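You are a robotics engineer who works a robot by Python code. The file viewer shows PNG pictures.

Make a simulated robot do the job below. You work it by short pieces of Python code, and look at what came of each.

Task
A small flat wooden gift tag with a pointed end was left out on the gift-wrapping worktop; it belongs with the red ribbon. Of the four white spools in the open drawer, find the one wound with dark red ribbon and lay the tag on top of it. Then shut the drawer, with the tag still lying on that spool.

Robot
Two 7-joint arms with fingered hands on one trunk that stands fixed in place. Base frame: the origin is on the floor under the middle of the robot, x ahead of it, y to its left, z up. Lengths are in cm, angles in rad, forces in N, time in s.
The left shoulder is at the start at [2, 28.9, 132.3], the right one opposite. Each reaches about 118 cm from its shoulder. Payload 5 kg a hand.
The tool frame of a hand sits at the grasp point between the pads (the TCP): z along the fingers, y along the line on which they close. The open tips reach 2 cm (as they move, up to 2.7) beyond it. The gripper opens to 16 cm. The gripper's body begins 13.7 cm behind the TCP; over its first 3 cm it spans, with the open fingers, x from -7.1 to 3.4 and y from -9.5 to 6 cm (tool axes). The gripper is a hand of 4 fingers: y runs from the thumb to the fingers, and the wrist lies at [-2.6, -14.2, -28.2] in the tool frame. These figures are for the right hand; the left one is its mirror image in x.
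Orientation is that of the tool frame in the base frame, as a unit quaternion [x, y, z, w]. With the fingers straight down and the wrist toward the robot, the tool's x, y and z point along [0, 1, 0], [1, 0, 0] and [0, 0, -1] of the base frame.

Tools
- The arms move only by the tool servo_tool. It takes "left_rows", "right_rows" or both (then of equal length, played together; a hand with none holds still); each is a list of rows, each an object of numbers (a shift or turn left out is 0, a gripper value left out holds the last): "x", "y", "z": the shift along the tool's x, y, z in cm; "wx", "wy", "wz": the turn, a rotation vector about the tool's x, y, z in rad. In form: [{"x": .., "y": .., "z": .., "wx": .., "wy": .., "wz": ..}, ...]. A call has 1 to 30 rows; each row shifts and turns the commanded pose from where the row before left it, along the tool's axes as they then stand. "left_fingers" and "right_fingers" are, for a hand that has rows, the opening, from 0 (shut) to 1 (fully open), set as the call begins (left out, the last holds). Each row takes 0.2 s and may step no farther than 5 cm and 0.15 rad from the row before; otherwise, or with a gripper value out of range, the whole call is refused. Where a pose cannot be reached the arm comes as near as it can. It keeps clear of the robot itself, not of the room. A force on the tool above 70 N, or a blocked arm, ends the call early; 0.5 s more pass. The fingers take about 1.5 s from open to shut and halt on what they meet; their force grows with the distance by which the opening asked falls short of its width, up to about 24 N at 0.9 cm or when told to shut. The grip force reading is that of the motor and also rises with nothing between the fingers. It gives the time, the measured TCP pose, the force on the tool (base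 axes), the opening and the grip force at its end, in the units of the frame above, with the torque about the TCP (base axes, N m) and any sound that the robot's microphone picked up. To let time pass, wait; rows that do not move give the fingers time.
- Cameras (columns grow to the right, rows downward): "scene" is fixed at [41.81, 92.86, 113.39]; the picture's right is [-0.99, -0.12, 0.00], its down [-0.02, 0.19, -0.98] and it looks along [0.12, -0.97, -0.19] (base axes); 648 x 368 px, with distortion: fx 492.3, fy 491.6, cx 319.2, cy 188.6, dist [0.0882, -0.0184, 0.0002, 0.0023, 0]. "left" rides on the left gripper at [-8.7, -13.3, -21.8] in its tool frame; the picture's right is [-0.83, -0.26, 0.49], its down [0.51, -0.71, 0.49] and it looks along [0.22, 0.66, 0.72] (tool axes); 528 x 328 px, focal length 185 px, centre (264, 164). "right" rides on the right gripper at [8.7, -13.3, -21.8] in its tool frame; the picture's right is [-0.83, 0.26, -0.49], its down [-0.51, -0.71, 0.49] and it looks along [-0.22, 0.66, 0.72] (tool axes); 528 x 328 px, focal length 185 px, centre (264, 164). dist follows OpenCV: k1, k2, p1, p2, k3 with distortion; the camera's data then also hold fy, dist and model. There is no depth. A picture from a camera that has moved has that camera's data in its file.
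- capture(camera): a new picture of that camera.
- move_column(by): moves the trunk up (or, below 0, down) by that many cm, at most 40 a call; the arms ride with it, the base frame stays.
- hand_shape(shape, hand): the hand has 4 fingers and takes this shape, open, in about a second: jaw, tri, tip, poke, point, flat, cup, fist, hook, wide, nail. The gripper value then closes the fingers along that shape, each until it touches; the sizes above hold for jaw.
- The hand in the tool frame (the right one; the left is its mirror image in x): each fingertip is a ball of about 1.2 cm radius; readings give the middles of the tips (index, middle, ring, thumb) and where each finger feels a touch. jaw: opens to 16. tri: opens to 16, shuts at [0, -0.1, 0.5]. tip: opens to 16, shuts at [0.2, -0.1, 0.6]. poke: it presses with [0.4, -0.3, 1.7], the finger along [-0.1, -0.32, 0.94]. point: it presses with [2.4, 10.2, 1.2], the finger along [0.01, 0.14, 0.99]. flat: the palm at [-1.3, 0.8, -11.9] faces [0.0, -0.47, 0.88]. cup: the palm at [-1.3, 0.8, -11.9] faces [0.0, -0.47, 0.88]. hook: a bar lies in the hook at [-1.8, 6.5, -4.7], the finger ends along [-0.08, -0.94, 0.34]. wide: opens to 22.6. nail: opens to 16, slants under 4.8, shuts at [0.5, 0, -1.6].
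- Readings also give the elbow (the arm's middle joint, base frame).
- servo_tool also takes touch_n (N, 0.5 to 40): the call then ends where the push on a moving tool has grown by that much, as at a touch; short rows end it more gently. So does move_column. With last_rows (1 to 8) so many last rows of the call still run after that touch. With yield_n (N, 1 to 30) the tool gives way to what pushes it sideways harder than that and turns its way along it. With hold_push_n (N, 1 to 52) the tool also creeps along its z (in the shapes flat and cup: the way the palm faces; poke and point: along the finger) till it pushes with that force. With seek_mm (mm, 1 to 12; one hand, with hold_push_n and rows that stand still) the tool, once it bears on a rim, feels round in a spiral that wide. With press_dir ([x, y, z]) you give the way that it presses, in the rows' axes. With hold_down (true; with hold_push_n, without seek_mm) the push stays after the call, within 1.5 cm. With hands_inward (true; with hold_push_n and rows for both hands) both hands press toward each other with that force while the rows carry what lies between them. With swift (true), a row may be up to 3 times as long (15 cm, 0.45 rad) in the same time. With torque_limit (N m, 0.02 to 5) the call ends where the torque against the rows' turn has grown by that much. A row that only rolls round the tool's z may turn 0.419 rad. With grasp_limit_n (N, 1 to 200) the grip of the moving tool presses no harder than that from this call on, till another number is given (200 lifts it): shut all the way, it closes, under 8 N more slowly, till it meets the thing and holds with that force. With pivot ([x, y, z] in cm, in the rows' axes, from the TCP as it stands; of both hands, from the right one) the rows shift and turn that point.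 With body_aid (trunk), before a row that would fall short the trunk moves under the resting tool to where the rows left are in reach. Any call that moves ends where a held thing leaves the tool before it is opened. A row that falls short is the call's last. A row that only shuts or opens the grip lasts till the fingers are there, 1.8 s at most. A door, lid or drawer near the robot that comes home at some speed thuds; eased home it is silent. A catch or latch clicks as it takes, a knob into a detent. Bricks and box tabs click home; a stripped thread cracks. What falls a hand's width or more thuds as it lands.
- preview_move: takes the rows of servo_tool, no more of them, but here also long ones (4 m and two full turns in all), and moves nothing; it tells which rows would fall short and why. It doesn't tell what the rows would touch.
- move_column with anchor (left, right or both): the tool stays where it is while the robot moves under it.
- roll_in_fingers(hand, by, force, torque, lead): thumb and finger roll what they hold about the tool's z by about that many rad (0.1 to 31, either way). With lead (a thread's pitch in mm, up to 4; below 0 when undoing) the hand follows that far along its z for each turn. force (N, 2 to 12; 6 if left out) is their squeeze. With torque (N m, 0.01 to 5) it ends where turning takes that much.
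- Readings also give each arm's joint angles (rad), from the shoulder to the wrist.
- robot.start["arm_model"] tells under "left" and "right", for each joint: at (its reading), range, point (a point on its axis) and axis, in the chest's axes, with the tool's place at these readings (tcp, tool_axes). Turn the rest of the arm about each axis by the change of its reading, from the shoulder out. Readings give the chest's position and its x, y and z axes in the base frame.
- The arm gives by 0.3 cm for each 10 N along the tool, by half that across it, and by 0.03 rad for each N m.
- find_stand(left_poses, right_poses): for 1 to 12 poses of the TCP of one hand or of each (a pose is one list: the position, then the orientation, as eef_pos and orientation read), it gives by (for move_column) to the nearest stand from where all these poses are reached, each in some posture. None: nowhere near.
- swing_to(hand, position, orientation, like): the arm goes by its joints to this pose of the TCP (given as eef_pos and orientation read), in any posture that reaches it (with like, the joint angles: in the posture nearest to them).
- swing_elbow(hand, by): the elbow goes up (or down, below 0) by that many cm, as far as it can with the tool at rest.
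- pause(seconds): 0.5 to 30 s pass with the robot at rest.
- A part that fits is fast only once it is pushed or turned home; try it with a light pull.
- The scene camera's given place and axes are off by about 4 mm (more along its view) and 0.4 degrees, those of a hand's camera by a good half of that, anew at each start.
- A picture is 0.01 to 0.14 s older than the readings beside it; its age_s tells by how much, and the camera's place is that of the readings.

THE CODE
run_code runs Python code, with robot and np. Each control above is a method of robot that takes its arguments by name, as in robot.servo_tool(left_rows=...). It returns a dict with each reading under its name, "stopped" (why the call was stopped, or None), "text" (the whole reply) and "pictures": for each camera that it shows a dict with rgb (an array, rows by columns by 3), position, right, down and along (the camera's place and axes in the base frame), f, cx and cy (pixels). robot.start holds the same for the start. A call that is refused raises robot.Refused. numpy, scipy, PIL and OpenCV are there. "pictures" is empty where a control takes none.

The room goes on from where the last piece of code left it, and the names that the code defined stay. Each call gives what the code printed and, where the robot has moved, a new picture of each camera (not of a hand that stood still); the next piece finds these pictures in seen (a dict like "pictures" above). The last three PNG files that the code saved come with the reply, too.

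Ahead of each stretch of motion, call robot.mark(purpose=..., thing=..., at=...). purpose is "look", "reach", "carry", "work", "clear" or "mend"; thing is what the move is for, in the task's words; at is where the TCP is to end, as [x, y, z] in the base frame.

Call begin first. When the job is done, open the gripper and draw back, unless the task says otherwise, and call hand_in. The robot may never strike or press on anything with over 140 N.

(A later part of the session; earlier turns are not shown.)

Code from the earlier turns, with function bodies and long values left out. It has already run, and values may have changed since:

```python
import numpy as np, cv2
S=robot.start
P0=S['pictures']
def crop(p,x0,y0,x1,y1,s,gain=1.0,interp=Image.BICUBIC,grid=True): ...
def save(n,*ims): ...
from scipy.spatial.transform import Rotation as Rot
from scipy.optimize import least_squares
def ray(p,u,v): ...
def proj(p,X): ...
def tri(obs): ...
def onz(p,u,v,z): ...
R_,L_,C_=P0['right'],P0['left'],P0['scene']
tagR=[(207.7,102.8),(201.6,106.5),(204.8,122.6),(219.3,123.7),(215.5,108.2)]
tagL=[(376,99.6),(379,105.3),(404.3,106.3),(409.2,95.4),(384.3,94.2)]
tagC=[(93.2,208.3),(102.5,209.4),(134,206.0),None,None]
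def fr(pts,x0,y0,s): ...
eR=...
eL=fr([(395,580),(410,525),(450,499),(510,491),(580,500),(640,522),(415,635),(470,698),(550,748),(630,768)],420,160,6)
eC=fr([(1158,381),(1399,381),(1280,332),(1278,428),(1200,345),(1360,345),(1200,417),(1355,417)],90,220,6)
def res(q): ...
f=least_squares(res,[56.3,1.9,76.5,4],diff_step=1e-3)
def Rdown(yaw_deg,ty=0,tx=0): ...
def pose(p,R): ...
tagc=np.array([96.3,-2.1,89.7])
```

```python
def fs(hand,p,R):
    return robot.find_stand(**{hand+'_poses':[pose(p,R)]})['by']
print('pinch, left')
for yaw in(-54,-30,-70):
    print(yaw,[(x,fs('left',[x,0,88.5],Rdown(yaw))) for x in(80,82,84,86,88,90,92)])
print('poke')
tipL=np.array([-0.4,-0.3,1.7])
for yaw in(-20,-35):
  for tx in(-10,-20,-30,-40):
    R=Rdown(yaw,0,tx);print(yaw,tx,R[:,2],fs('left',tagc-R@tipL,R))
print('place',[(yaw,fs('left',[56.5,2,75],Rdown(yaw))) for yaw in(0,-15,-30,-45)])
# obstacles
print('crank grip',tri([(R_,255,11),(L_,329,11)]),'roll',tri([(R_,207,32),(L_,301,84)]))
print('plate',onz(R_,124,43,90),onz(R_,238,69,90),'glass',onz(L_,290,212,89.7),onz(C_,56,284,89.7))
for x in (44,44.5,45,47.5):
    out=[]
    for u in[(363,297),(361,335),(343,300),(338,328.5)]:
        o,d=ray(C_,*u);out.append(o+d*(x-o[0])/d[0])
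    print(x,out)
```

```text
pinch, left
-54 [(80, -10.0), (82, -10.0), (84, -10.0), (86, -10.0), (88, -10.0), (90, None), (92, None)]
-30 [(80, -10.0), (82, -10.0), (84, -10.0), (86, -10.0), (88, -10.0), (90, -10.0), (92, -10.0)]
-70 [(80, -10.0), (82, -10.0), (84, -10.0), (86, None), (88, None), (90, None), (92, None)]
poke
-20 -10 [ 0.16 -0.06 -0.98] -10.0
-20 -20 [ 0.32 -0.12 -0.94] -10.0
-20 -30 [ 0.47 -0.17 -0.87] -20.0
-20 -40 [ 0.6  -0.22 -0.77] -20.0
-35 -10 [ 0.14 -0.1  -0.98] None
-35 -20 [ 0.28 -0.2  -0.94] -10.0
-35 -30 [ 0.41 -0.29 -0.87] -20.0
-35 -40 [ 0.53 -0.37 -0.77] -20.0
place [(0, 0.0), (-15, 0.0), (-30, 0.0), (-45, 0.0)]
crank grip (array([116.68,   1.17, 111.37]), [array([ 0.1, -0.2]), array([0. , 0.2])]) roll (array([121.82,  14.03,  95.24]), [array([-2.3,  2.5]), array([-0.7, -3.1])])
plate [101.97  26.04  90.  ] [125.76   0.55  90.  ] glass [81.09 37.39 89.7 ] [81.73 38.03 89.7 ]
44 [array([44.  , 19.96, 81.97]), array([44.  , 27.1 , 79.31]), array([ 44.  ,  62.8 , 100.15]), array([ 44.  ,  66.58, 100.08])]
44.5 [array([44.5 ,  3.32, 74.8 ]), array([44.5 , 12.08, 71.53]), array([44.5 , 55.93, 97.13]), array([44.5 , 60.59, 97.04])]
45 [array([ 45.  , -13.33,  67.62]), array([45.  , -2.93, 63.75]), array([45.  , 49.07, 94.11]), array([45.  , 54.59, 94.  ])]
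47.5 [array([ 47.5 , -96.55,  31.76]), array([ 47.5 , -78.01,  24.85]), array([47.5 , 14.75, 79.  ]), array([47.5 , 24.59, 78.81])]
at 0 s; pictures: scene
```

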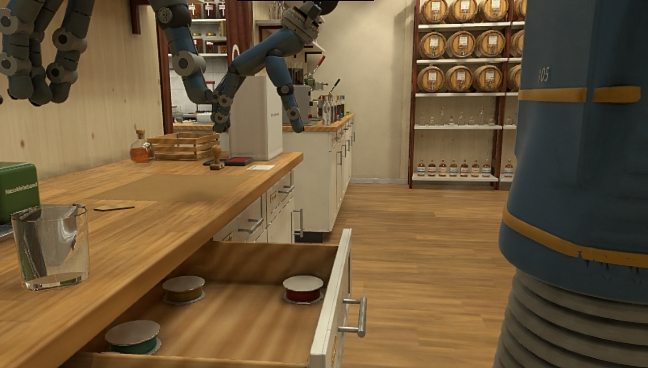

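```python
from scipy.spatial.transform import Slerp
from scipy.interpolate import CubicSpline, PchipInterpolator
last=dict(S)
def cur(h): return np.array(last[h+'_eef_pos'],float),Rot.from_quat(last[h+'_orientation']).as_matrix()
def to_rows(p0,R0,poses):
    rows=[]
    for p,R in poses:
        d=R0.T@(np.array(p)-p0); w=Rot.from_matrix(R0.T@R).as_rotvec()
        rows.append(dict(zip(['x','y','z','wx','wy','wz'],[float(v) for v in list(d)+list(w)])))
        p0,R0=np.array(p,float),R
    return rows
def path(p0,R0,wps,v=3.0,w=0.1,n=None):
    """smooth eased path through waypoints [(p,R)]"""
    ps=np.array([p0]+[a for a,b in wps],float);Rs=Rot.from_matrix(np.array([R0]+[b for a,b in wps]))
    seg=[max(np.linalg.norm(ps[i+1]-ps[i])/v,(Rs[i].inv()*Rs[i+1]).magnitude()/w,1e-3) for i in range(len(wps))]
    t=np.r_[0,np.cumsum(seg)]
    if n is None: n=int(min(30,max(2,np.ceil(t[-1]*1.25)+1)))
    u=(np.arange(n)+0.5)/n; sp=np.minimum(1,np.minimum(u,1-u)/0.22+0.1); s=np.cumsum(sp)/sp.sum()*t[-1]; s=np.minimum(s,t[-1])
    f=PchipInterpolator(t,ps); rv=PchipInterpolator(t,(Rs[0].inv()*Rs).as_rotvec())
    return [(f(k),R0@Rot.from_rotvec(rv(k)).as_matrix()) for k in s]
def show(r,h='left'):
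    p=np.array(r[h+'_eef_pos']);R=Rot.from_quat(r[h+'_orientation']).as_matrix()
    print('stopped',r['stopped'],'t',r['t'],'pos',p,'y',R[:,1],'z',R[:,2],'F',r[h+'_contact_force'],'T',r[h+'_torque'],'w',r[h+'_grip_width'],'ff',r[h+'_finger_force'])
    print('tips',r[h+'_fingertips'],'elbow',r[h+'_elbow'],'q',r[h+'_joint angles'],'chest',r['chest position'])
p0,R0=cur('left')
for yaw,tx in((-20,-20),(-20,-30),(-30,-30),(-20,-40)):
    R=Rdown(yaw,0,tx)
    seq=[(tagc+[0,0,4]-R@tipL,R),(tagc-R@tipL,R),(np.array([83,0,89.7])-R@tipL,R),(np.array([83,0,93.]),Rdown(-54)),(np.array([83,0,88.5]),Rdown(-54))]
    print(yaw,tx,robot.preview_move(left_rows=to_rows(p0,R0,seq))['text'])
```

```text
-20 -20 every row is in reach
left fingertips at the last pose, as now bent (base frame): [[87.5, -8.1, 88.2], [89.9, -6.4, 88.1], [92.3, -4.8, 88.8], [77.5, 7.4, 88.4]]
-20 -30 every row is in reach
left fingertips at the last pose, as now bent (base frame): [[87.4, -8.1, 88.2], [89.9, -6.4, 88.2], [92.3, -4.8, 88.8], [77.5, 7.4, 88.4]]
-30 -30 every row is in reach
left fingertips at the last pose, as now bent (base frame): [[87.5, -8.1, 88.2], [89.9, -6.4, 88.2], [92.3, -4.8, 88.8], [77.5, 7.4, 88.4]]
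-20 -40 every row is in reach
left fingertips at the last pose, as now bent (base frame): [[87.5, -8.1, 88.2], [89.9, -6.4, 88.2], [92.3, -4.8, 88.8], [77.5, 7.4, 88.4]]
at 0 s; pictures: scene
```

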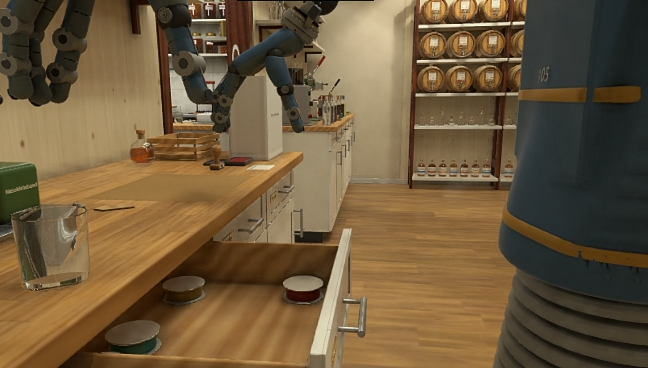

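```python
def do(r):
    global last
    last={**last,**r}; return r
robot.mark(purpose='reach',thing='wooden gift tag',at=[96.0,-1.8,91.5])
r=do(robot.hand_shape(shape='poke',hand='left'));show(r);print(r['text'])
```

```text
stopped None t 1.6 pos [ 72.71  34.48 113.83] y [ 1.   -0.   -0.01] z [-0.01  0.   -1.  ] F [-0.6, -0.4, 0.8] T [0.02, -0.06, -0.01] w 0.02 ff 0.1
tips [[-0.49, 0.74, 0.79], [1.61, -0.5, -6.71], [4.48, -1.14, -8.21], [-1.58, -0.29, -5.96]] elbow [25.97, 35.81, 169.32] q [2.646, 0.155, -0.058, 1.861, -0.096, -0.133, -0.072] chest [0.98, 0.1, 132.25]
t: 1.6
left_eef_pos: [72.71, 34.48, 113.83]
left_orientation: [0.708, 0.706, -0.002, -0.002]
left_contact_force: [-0.6, -0.4, 0.8]
left_torque: [0.02, -0.06, -0.01]
left_grip_width: 0.02
left_finger_force: 0.1
left_shape: poke
left_fingertips: [[-0.49, 0.74, 0.79], [1.61, -0.5, -6.71], [4.48, -1.14, -8.21], [-1.58, -0.29, -5.96]]
left_joint angles: [2.646, 0.155, -0.058, 1.861, -0.096, -0.133, -0.072]
left_elbow: [25.97, 35.81, 169.32]
right_eef_pos: [69.64, -19.36, 106.22]
right_orientation: [0.708, 0.707, -0.001, -0.001]
right_contact_force: [0.3, 0.5, 0.2]
right_torque: [0.02, -0.01, 0.02]
right_grip_width: 15.97
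right_finger_force: 0.0
right_shape: jaw
right_fingertips: [[1.07, 9.06, 0.48], [-1.86, 9.18, 0.57], [-4.83, 9.37, 0.02], [-0.09, -9.24, 0.28]]
right_joint angles: [2.567, -0.131, 0.066, 1.983, 0.262, 0.072, -0.117]
right_elbow: [28.83, -22.99, 167.86]
trunk travel left (down, up): [-32.5, 36.5]
chest position: [0.98, 0.1, 132.25]
chest axes: [[1.0, 0.0, -0.0073], [0.0, 1.0, -0.001], [0.0073, 0.001, 1.0]]
at 2 s; pictures: scene, left
```

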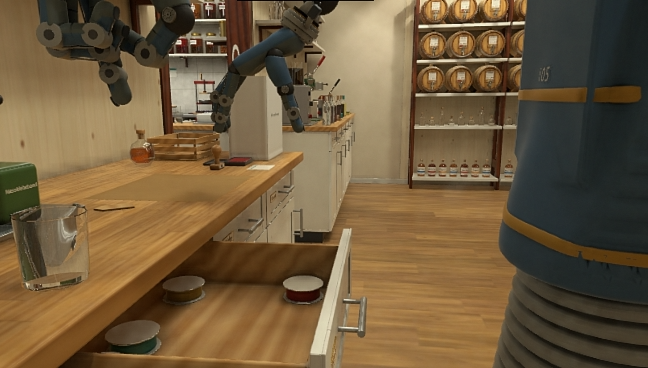

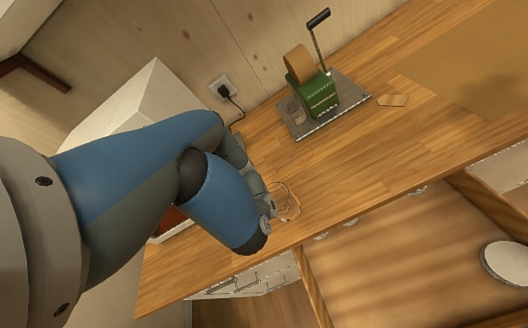

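```python
ball=np.array([-0.49,0.74,0.79])
Rp=Rdown(-32,0,-24)
tagm=np.array([96.5,-2.0,89.8])
hov=tagm+[0,0,1.2+3.0]-Rp@ball
p0,R0=cur('left')
mid=np.array([88,12,106.0]); Rm=Rdown(-20,0,-15)
ps=path(p0,R0,[(mid,Rm),(hov,Rp)],v=3.5)
rows=to_rows(p0,R0,ps);print(len(rows),robot.preview_move(left_rows=rows)['text'])
r=do(robot.servo_tool(left_rows=rows));show(r);print(hov)
```

```text
18 every row is in reach
left fingertips at the last pose, as now bent (base frame): [[96.5, -1.9, 94.3], [94.1, 2.0, 100.6], [94.7, 5.1, 101.8], [93.0, -1.0, 100.0]]
stopped None t 5.8 pos [96.35 -1.03 94.7 ] y [ 0.78 -0.48  0.41] z [ 0.35 -0.21 -0.91] F [0.0, -0.4, 0.1] T [0.03, 0.04, 0.02] w 0.02 ff 0.1
tips [[-0.51, 0.19, 0.5], [1.63, -0.62, -7.29], [4.57, -1.08, -8.69], [-1.1, -0.48, -6.45]] elbow [46.08, 31.26, 138.74] q [1.778, 0.099, 0.597, 1.089, -0.496, 0.168, -0.283] chest [1.28, -0.04, 132.22]
[95.91 -1.06 94.42]
at 6 s; pictures: scene, left
```

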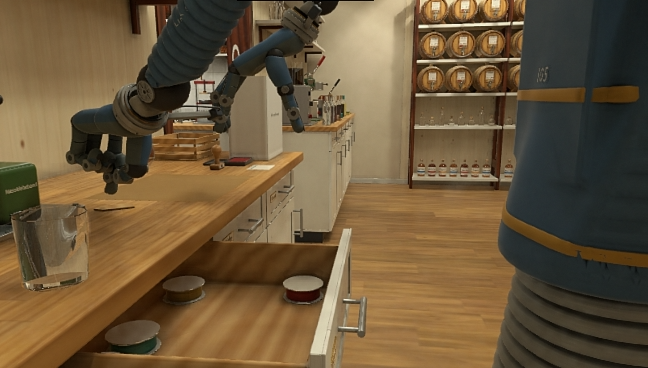

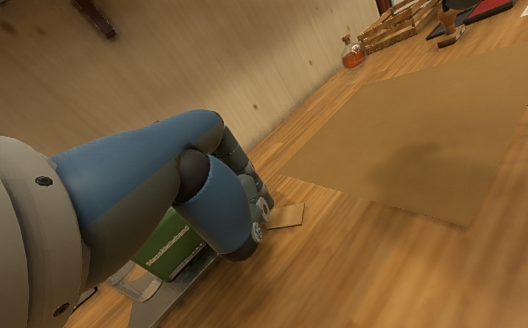

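```python
L1=seen['left'];C1=seen['scene']
save('a.png',crop(L1,255,190,315,240,16),crop(C1,85,165,145,220,14))
print(L1['position'],[proj(L1,onz(R_,*u,89.8)) for u in tagR])
p,R=cur('left');b=p+R@np.array(last['left_fingertips'][0]);print(b,proj(C1,b),proj(L1,b))
```

```text
[ 73.88   2.53 109.09] [array([262.68, 220.99]), array([268.53, 230.25]), array([301.92, 225.69]), array([303.94, 203.34]), array([273.54, 209.81])]
[96.4  -1.66 94.32] [112.32 186.14] [266.89 201.7 ]
at 6 s; pictures: a.png
```

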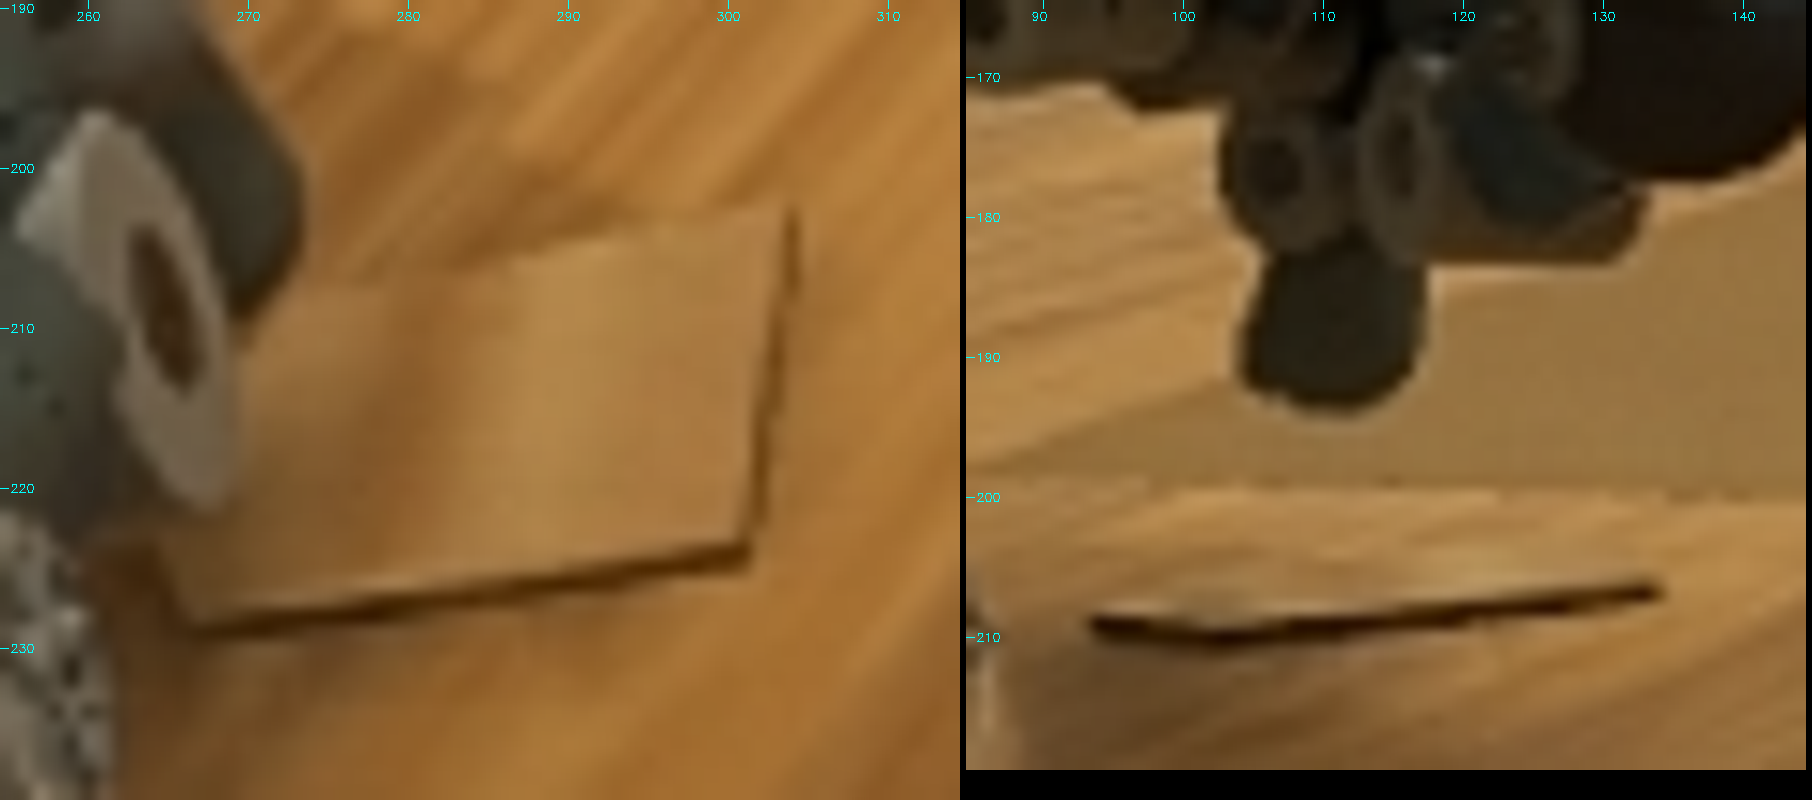

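```python
for z in(89.5,89.8,90.1): print([onz(L1,*u,z) for u in[(266.5,228.3),(301.3,223.3),(303.6,202)]])
robot.mark(purpose='reach',thing='wooden gift tag',at=[96.5,-1.2,91.3])
p0,R0=cur('left')
ps=[(p0+np.array([0.15,-0.15,0])*min(1,(i+1)/4)+[0,0,-d],R0) for i,d in enumerate([0.5,1.0,1.5,2.0,2.3,2.6,2.8,3.0,3.2,3.4,3.6,3.8,4.0,4.2])]
r=do(robot.servo_tool(left_rows=to_rows(p0,R0,ps),touch_n=2.0));show(r);print(r['text'])
p,R=cur('left');print(p+R@np.array(last['left_fingertips'][0]))
```

```text
[array([98.53,  0.77, 89.5 ]), array([93.47, -2.93, 89.5 ]), array([95.99, -6.1 , 89.5 ])]
[array([98.16,  0.8 , 89.8 ]), array([93.17, -2.84, 89.8 ]), array([95.65, -5.96, 89.8 ])]
[array([97.78,  0.82, 90.1 ]), array([92.87, -2.76, 90.1 ]), array([95.31, -5.83, 90.1 ])]
stopped stopped in row 9 (left hand): the force on the tool changed by as much as was asked; the commanded pose now lies on the row's line, as far along as the tool got t 8.1 pos [96.53 -1.1  91.95] y [ 0.78 -0.48  0.41] z [ 0.35 -0.21 -0.91] F [-0.6, -0.2, 2.7] T [0.02, 0.03, 0.01] w 0.02 ff 0.1
tips [[-0.51, 0.19, 0.5], [1.63, -0.62, -7.29], [4.57, -1.08, -8.69], [-1.1, -0.48, -6.45]] elbow [46.44, 31.52, 135.74] q [1.716, 0.101, 0.627, 1.044, -0.529, 0.171, -0.291] chest [1.25, -0.05, 132.22]
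t: 8.1
left_eef_pos: [96.53, -1.1, 91.95]
left_orientation: [0.854, 0.476, 0.103, 0.183]
left_contact_force: [-0.6, -0.2, 2.7]
left_torque: [0.02, 0.03, 0.01]
left_grip_width: 0.02
left_finger_force: 0.1
left_shape: poke
left_fingertips: [[-0.51, 0.19, 0.5], [1.63, -0.62, -7.29], [4.57, -1.08, -8.69], [-1.1, -0.48, -6.45]]
left_touch: [[-0.61, -0.14, 1.57], -, -, -]
left_joint angles: [1.716, 0.101, 0.627, 1.044, -0.529, 0.171, -0.291]
left_elbow: [46.44, 31.52, 135.74]
right_eef_pos: [69.7, -19.44, 106.24]
right_orientation: [0.708, 0.707, -0.001, -0.001]
right_contact_force: [1.2, 0.2, 0.3]
right_torque: [-0.03, 0.02, -0.02]
right_grip_width: 15.97
right_finger_force: 0.1
right_shape: jaw
right_fingertips: [[1.07, 9.06, 0.48], [-1.86, 9.18, 0.57], [-4.83, 9.37, 0.02], [-0.09, -9.24, 0.28]]
right_joint angles: [2.571, -0.131, 0.066, 1.986, 0.262, 0.073, -0.117]
right_elbow: [29.03, -22.83, 168.04]
left joints allow a turn about the tool's z of: [0.0, -0.698]
trunk travel left (down, up): [-32.5, 36.5]
chest position: [1.25, -0.05, 132.22]
chest axes: [[1.0, -0.0001, -0.0089], [0.0001, 1.0, 0.0002], [0.0089, -0.0002, 1.0]]
stopped in row 9 (left hand): the force on the tool changed by as much as was asked; the commanded pose now lies on the row's line, as far along as the tool got
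[96.58 -1.73 91.57]
at 8 s; pictures: scene, left
```

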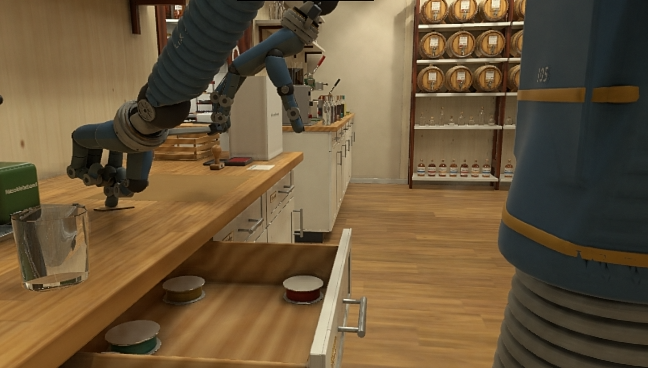

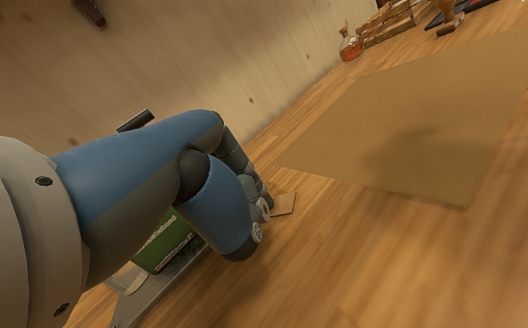

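```python
p0,R0=cur('left')
tgt=p0+np.array([-12.5,2.0,0])
robot.mark(purpose='work',thing='wooden gift tag',at=[float(v) for v in tgt])
ps=path(p0,R0,[(tgt,R0)],n=16)
r=do(robot.servo_tool(left_rows=to_rows(p0,R0,ps),hold_push_n=3.0,press_dir=[float(v) for v in R0.T@np.array([0,0,-1.])]));show(r);print(r.get('left_touch'))
p,R=cur('left');print(p+R@np.array(last['left_fingertips'][0]))
```

```text
stopped None t 12.0 pos [83.88  0.89 91.51] y [ 0.77 -0.48  0.41] z [ 0.35 -0.22 -0.91] F [1.7, -0.8, 4.0] T [-0.02, -0.02, 0.01] w 0.02 ff 0.1
tips [[-0.47, 0.13, 0.46], [1.63, -0.62, -7.29], [4.57, -1.08, -8.69], [-1.1, -0.48, -6.45]] elbow [44.93, 32.82, 144.87] q [1.923, 0.127, 0.443, 1.564, -0.349, 0.529, -0.353] chest [1.09, -0.09, 132.25]
[[-0.89, 0.31, 1.77], None, None, None]
[83.9   0.33 91.14]
at 12 s; pictures: scene, left
```

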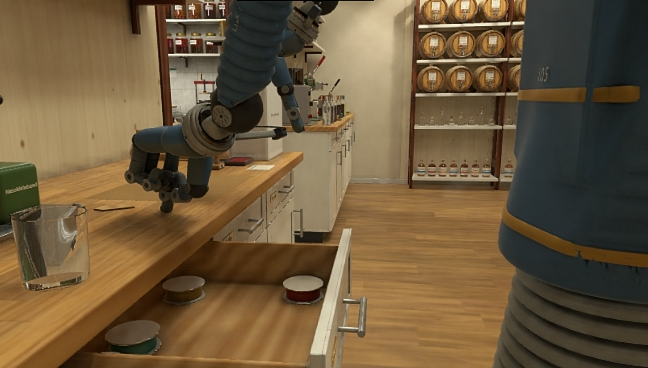

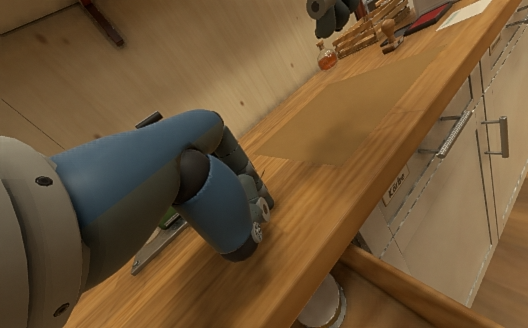

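```python
C2=seen['scene'];L2=seen['left']
save('a.png',crop(C2,85,150,225,225,12,1.5))
p,R=cur('left')
for t in last['left_fingertips']:
    X=p+R@np.array(t);print(X,proj(C2,X))
for t in([0,-5,-6],[0,-6,-6],[0,-6,-7],[0,-7,-9]):
    X=p+R@np.array(t);print(t,X,proj(C2,X),proj(L2,X))
save('b.png',crop(L2,190,140,300,275,8,1.3))
```

```text
[83.9   0.33 91.14] [168.18 204.92]
[81.69  4.14 97.9 ] [168.77 175.09]
[82.39  7.17 98.99] [157.74 171.82]
[80.66  1.58 97.18] [179.69 176.68]
[0, -5, -6] [77.9   4.59 94.91] [188.03 191.42] [246.11 226.38]
[0, -6, -6] [77.12  5.07 94.49] [191.13 194.16] [248.1  235.89]
[0, -6, -7] [76.77  5.28 95.4 ] [192.27 189.7 ] [242.27 233.68]
[0, -7, -9] [75.29  6.2  96.81] [197.77 183.39] [230.64 240.  ]
at 12 s; pictures: a.png, b.png
```

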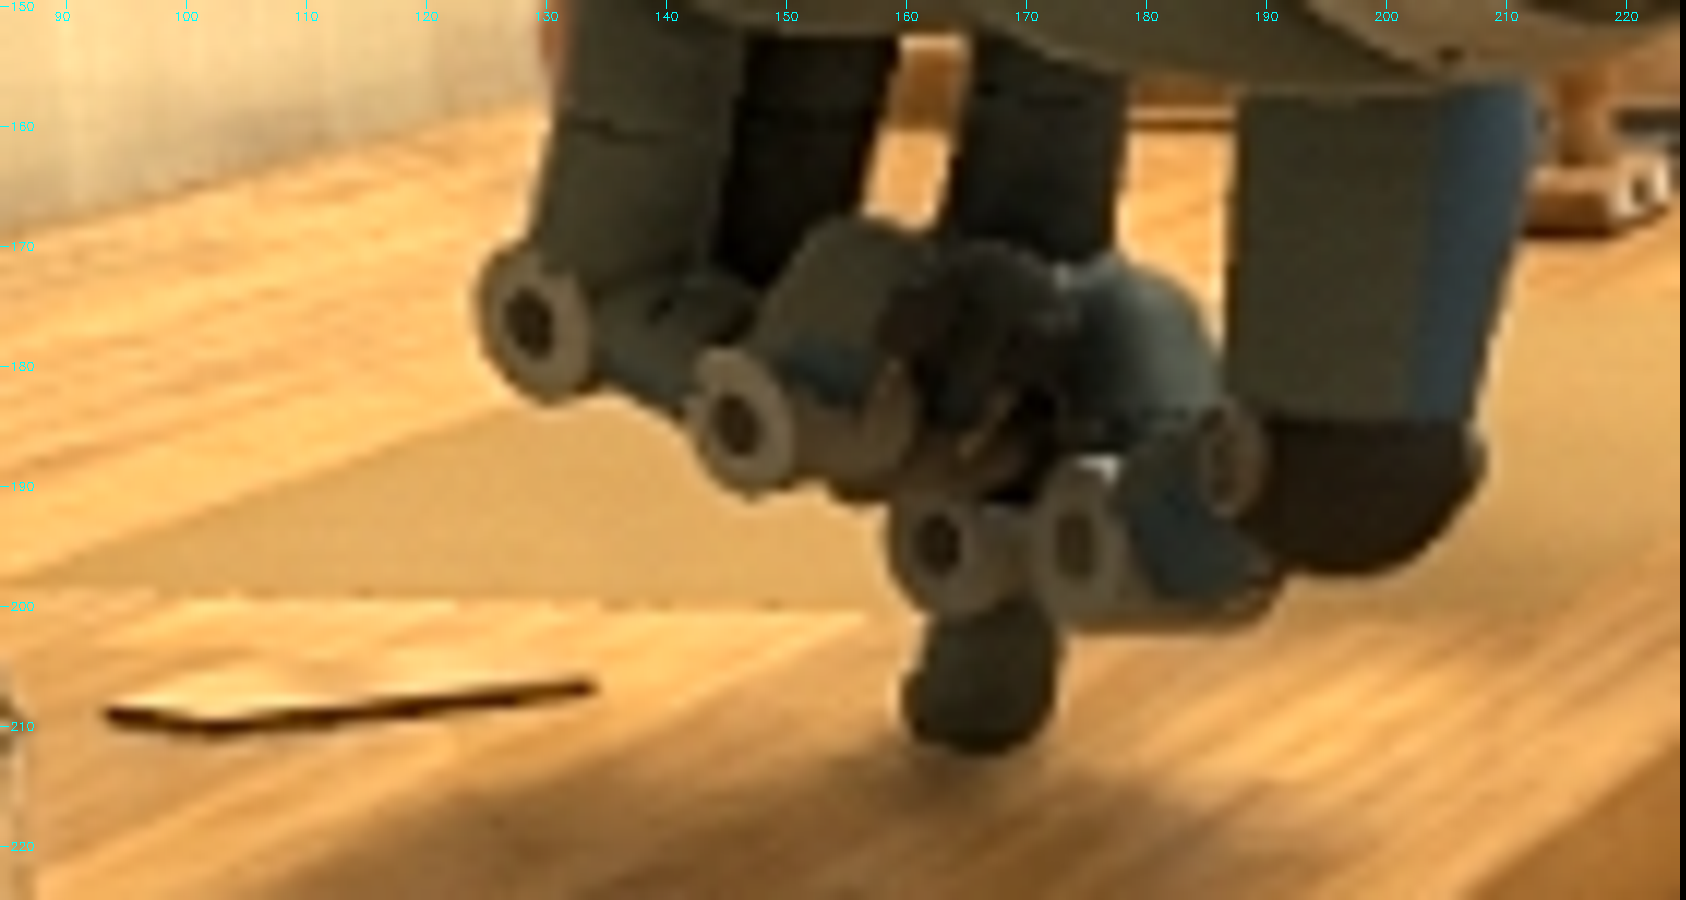

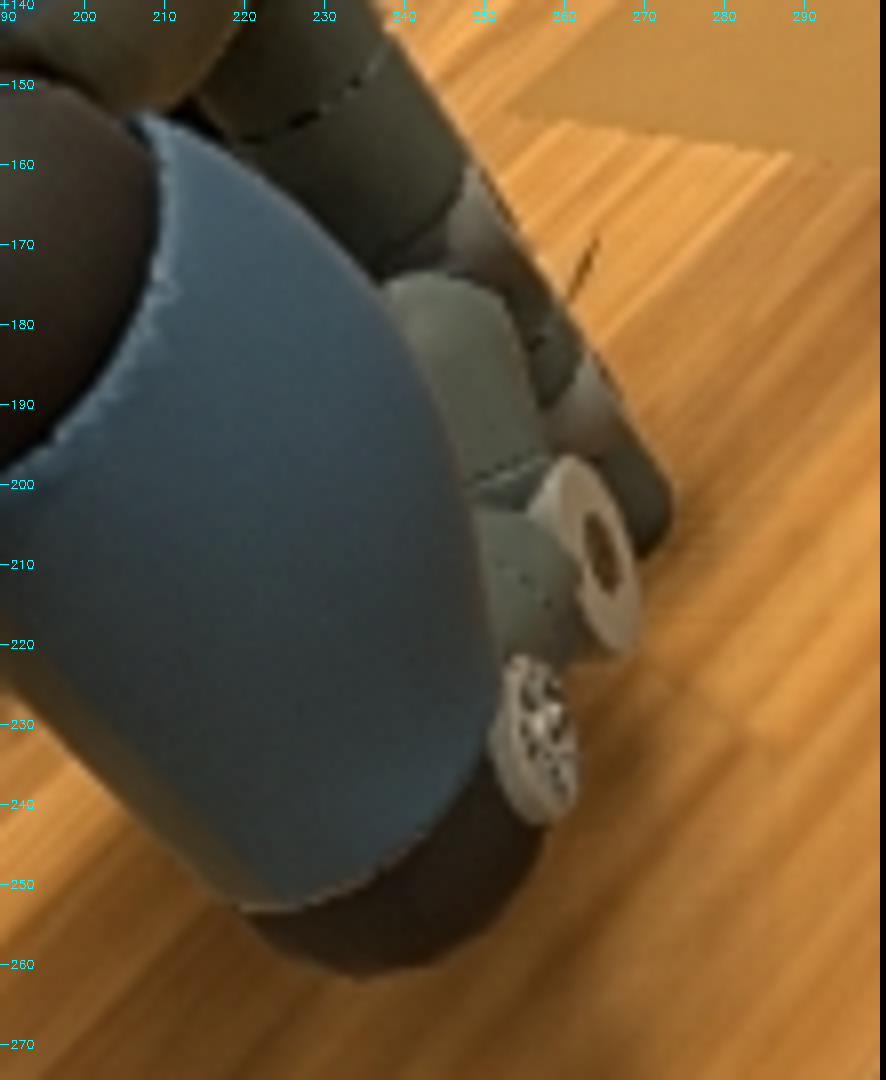

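```python
ball=np.array([-0.5,0.18,0.5])
Rp=Rdown(-32,0,-39)
tb=np.array([96.8,-2.1,91.55])
robot.mark(purpose='mend',thing='wooden gift tag',at=[float(v) for v in tb-Rp@ball])
p0,R0=cur('left')
wps=[(p0+[1.0,-0.2,2.0],Rdown(-32,0,-26)),(np.array([93,-1.0,94.6]),Rdown(-32,0,-35)),(tb+[0,0,1.3]-Rp@ball,Rp)]
rows=to_rows(p0,R0,path(p0,R0,wps,v=2.2))
print(len(rows),robot.preview_move(left_rows=rows)['text'])
r=do(robot.servo_tool(left_rows=rows));show(r)
p0,R0=cur('left');b=p0+R0@np.array(last['left_fingertips'][0]);print(b)
dxy=np.r_[(tb-b)[:2],0]
ps=[(p0+dxy*min(1,(i+1)/2)+[0,0,-d],R0) for i,d in enumerate([0.4,0.7,0.9,1.1,1.3,1.5,1.7,1.9,2.1])]
r=do(robot.servo_tool(left_rows=to_rows(p0,R0,ps),touch_n=2.5));show(r);print(r.get('left_touch'))
p,R=cur('left');print(p+R@np.array(last['left_fingertips'][0]))
```

```text
10 every row is in reach
left fingertips at the last pose, as now bent (base frame): [[96.6, -2.1, 92.7], [93.1, 2.5, 98.3], [93.5, 5.7, 99.1], [92.2, -0.1, 97.7]]
stopped None t 14.7 pos [96.69 -1.41 92.78] y [ 0.66 -0.42  0.62] z [ 0.53 -0.33 -0.78] F [-1.0, -0.4, -0.3] T [0.02, -0.01, -0.03] w 0.02 ff 0.0
tips [[-0.57, 0.16, 0.47], [1.63, -0.62, -7.29], [4.57, -1.08, -8.69], [-1.07, -0.57, -6.49]] elbow [46.72, 33.91, 133.13] q [1.656, 0.155, 0.63, 1.129, -0.717, 0.524, -0.19] chest [1.12, 0.13, 132.26]
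[96.74 -2.11 92.51]
stopped stopped in row 6 (left hand): the force on the tool changed by as much as was asked; the commanded pose now lies on the row's line, as far along as the tool got t 16.5 pos [96.64 -1.43 91.73] y [ 0.66 -0.41  0.63] z [ 0.53 -0.33 -0.78] F [-0.6, 1.0, 0.8] T [-0.02, 0.0, 0.01] w 0.02 ff 0.0
tips [[-0.51, 0.1, 0.5], [1.63, -0.62, -7.29], [4.57, -1.08, -8.69], [-1.07, -0.57, -6.49]] elbow [46.71, 33.73, 132.26] q [1.635, 0.15, 0.632, 1.11, -0.731, 0.529, -0.18] chest [1.12, 0.13, 132.26]
[[-0.44, -0.55, 1.33], None, None, None]
[96.7  -2.07 91.4 ]
at 16 s; pictures: scene, left
```

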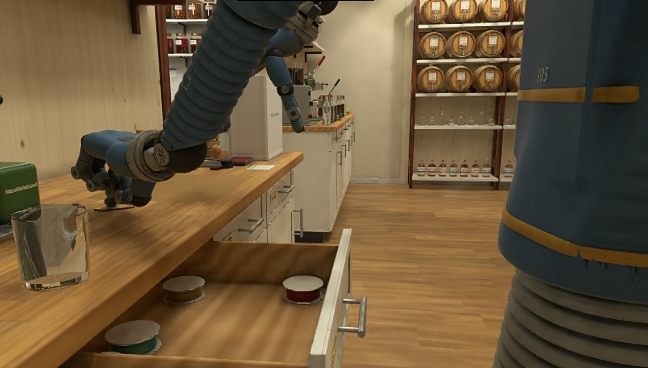

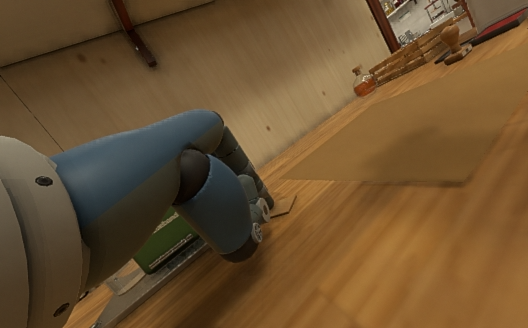

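```python
p0,R0=cur('left')
dv=np.array([-12.5,2.3,0]);dv/=np.linalg.norm(dv)
drag_end=p0+dv*12.7
robot.mark(purpose='work',thing='wooden gift tag',at=[float(v) for v in drag_end])
ps=[(p0+dv*d,R0) for d in [0,0,0,0.15,0.4,0.8,1.2,1.6,2.0]]
r=do(robot.servo_tool(left_rows=to_rows(p0,R0,ps),hold_push_n=4.0,press_dir=[float(v) for v in R0.T@np.array([0,0,-1.])]));show(r);print(r.get('left_touch'))
p,R=cur('left');print(p+R@np.array(last['left_fingertips'][0]))
c=robot.capture(camera='scene')['pictures']['scene']
save('a.png',np.vstack([crop(C2,85,190,175,220,12,1.3),crop(c,85,190,175,220,12,1.3)]))
```

```text
stopped None t 19.0 pos [94.86 -1.12 91.69] y [ 0.66 -0.41  0.63] z [ 0.54 -0.33 -0.78] F [1.4, -0.9, 4.6] T [-0.04, 0.02, 0.02] w 0.02 ff 0.1
tips [[-0.51, 0.1, 0.5], [1.63, -0.62, -7.29], [4.57, -1.08, -8.69], [-1.07, -0.49, -6.36]] elbow [46.69, 34.47, 133.68] q [1.663, 0.168, 0.611, 1.196, -0.682, 0.585, -0.23] chest [1.08, 0.14, 132.26]
[[-0.45, -0.5, 1.26], None, None, None]
[94.92 -1.76 91.36]
at 19 s; pictures: scene, left, a.png
```

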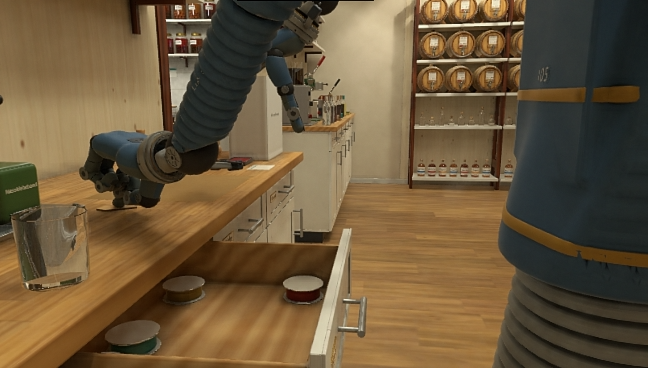

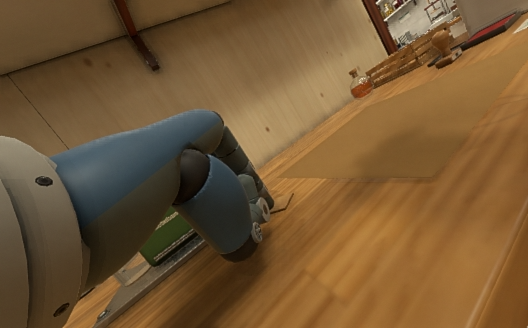

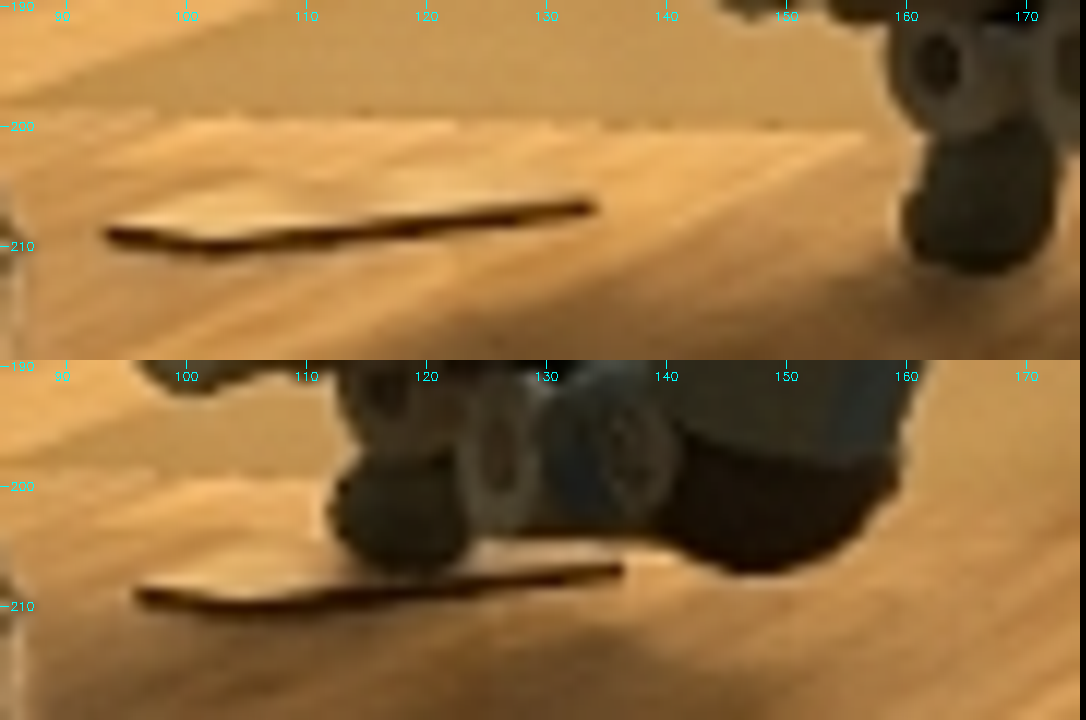

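```python
C3=c
p0,R0=cur('left')
ps=[(p0+dv*d,R0) for d in [0,0,0,0.1,0.25,0.45,0.65,0.85,1.05,1.2,1.2,1.2,1.2]]
r=do(robot.servo_tool(left_rows=to_rows(p0,R0,ps),hold_push_n=9.0,press_dir=[float(v) for v in R0.T@np.array([0,0,-1.])]));show(r);print(r['text'])
p,R=cur('left');print(p+R@np.array(last['left_fingertips'][0]))
C4=robot.capture(camera='scene')['pictures']['scene']
save('a.png',np.vstack([crop(C3,85,190,175,220,12,1.3),crop(C4,85,190,175,220,12,1.3)]))
```

```text
stopped None t 22.3 pos [93.73 -0.94 91.7 ] y [ 0.65 -0.41  0.63] z [ 0.54 -0.33 -0.77] F [2.7, 0.0, 10.2] T [-0.05, -0.07, 0.05] w 0.02 ff 0.1
tips [[-0.61, -0.11, 0.43], [1.63, -0.62, -7.29], [4.57, -1.08, -8.69], [-1.07, -0.49, -6.36]] elbow [46.54, 34.78, 133.97] q [1.674, 0.178, 0.602, 1.243, -0.663, 0.618, -0.251] chest [1.09, -0.11, 132.23]
t: 22.3
left_eef_pos: [93.73, -0.94, 91.7]
left_orientation: [0.824, 0.456, 0.165, 0.293]
left_contact_force: [2.7, 0.0, 10.2]
left_mean force: [3.03, -0.71, 10.04]
left_torque: [-0.05, -0.07, 0.05]
left_grip_width: 0.02
left_finger_force: 0.1
left_shape: poke
left_fingertips: [[-0.61, -0.11, 0.43], [1.63, -0.62, -7.29], [4.57, -1.08, -8.69], [-1.07, -0.49, -6.36]]
left_touch: [[-0.62, -0.67, 1.15], -, -, -]
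left_joint angles: [1.674, 0.178, 0.602, 1.243, -0.663, 0.618, -0.251]
left_elbow: [46.54, 34.78, 133.97]
right_eef_pos: [69.66, -19.4, 106.28]
right_orientation: [0.708, 0.707, -0.001, -0.001]
right_contact_force: [0.1, 0.5, -0.8]
right_mean force: [0.16, -0.21, -0.07]
right_torque: [-0.01, 0.01, -0.02]
right_grip_width: 15.97
right_finger_force: 0.1
right_shape: jaw
right_fingertips: [[1.07, 9.06, 0.48], [-1.86, 9.18, 0.57], [-4.83, 9.37, 0.02], [-0.09, -9.24, 0.28]]
right_joint angles: [2.569, -0.131, 0.066, 1.984, 0.262, 0.073, -0.117]
right_elbow: [28.72, -22.98, 167.8]
left joints allow a turn about the tool's z of: [1.222, -2.618]
trunk travel left (down, up): [-32.5, 36.5]
chest position: [1.09, -0.11, 132.23]
chest axes: [[1.0, 0.0, -0.008], [0.0, 1.0, 0.0001], [0.008, -0.0001, 1.0]]
[93.57 -1.55 91.29]
at 22 s; pictures: scene, left, a.png
```

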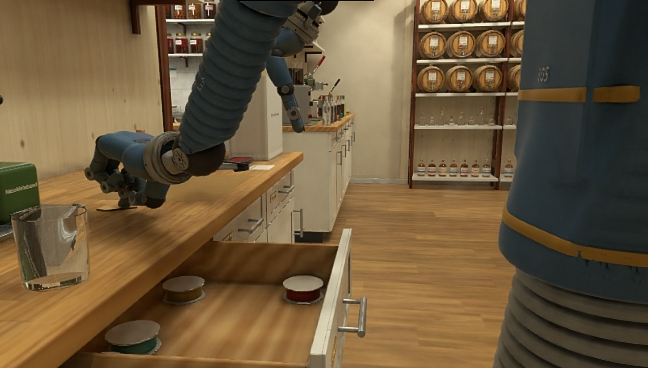

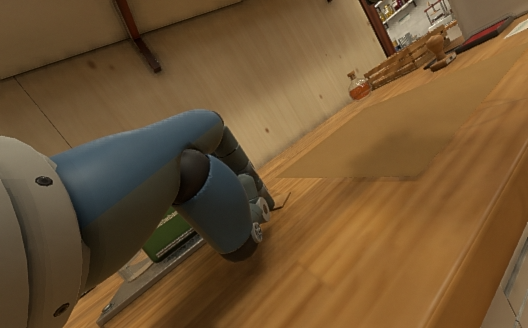

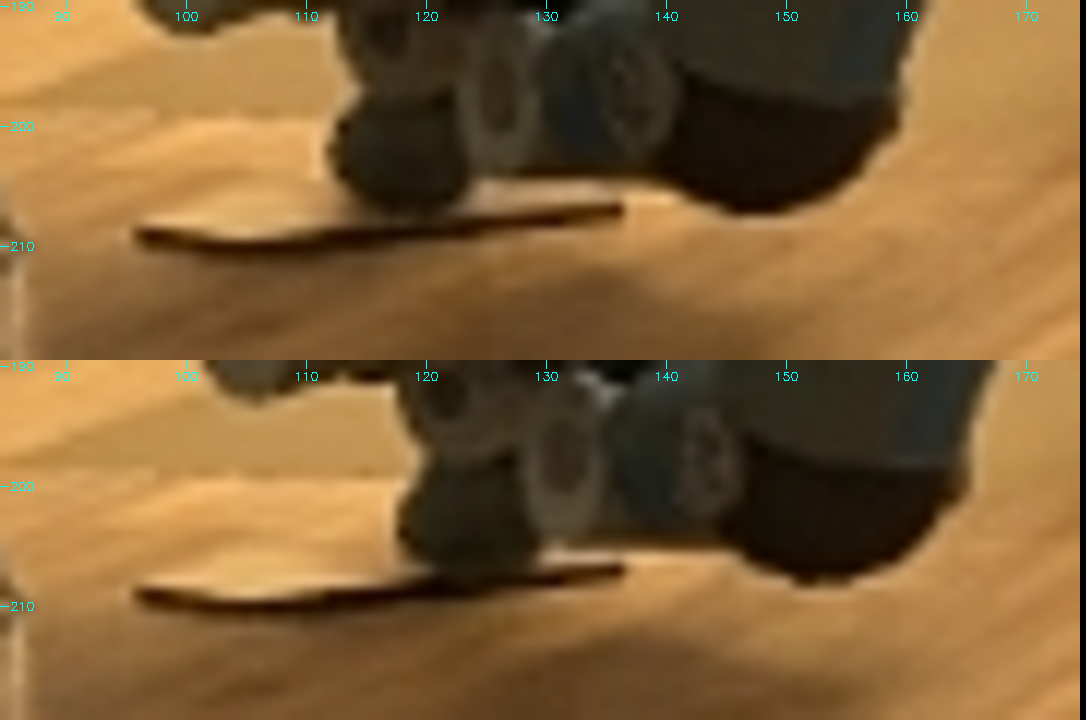

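```python
L4=seen['left'];R4=robot.capture(camera='right')['pictures']['right']
save('a.png',crop(R4,170,70,260,160,10),crop(L4,255,180,305,225,16))
def tagpts(q,z=90.3,dims=None):
    w,Lb,Lp=dims if dims is not None else DIM
    u=np.array([np.cos(q[2]),np.sin(q[2]),0]);m=np.array([-u[1],u[0],0]);c=np.array([q[0],q[1],z])
    b=-(Lb+Lp)/2
    return [c+u*(b+Lb+Lp),c+u*(b+Lb)+m*w/2,c+u*b+m*w/2,c+u*b-m*w/2,c+u*(b+Lb)-m*w/2]
tagL1=[None,(266.5,228.3),(301.3,223.3),(303.6,202),None]
def res(x):
    T=tagpts(x[:3],dims=x[3:6]);r=[]
    for k,(p,o) in enumerate(((R_,tagR),(L_,tagL),(L1,tagL1),(C_,tagC))):
        off=x[6+2*k:8+2*k]
        for X,uv in zip(T,o):
            if uv: r+=list((proj(p,X)+off-uv)/0.4)
        r+=list(off/(1.2 if k<3 else 3))
    return r
f=least_squares(res,[96.5,-2,0.63,4,5.8,1.7]+[0]*8);print(f.x,np.degrees(f.x[2]),np.abs(f.fun).max());DIM=f.x[3:6]
print(np.array(tagpts(f.x[:3])))
```

```text
[96.74 -1.91  0.64  3.89  5.88  1.52  0.31  0.76 -1.18  1.82 -0.06 -0.89  0.15  1.35] 36.61828044766553 1.5168479856171788
[[99.71  0.3  90.3 ]
 [97.33  0.95 90.3 ]
 [92.61 -2.56 90.3 ]
 [94.93 -5.68 90.3 ]
 [99.65 -2.17 90.3 ]]
at 22 s; pictures: a.png
```

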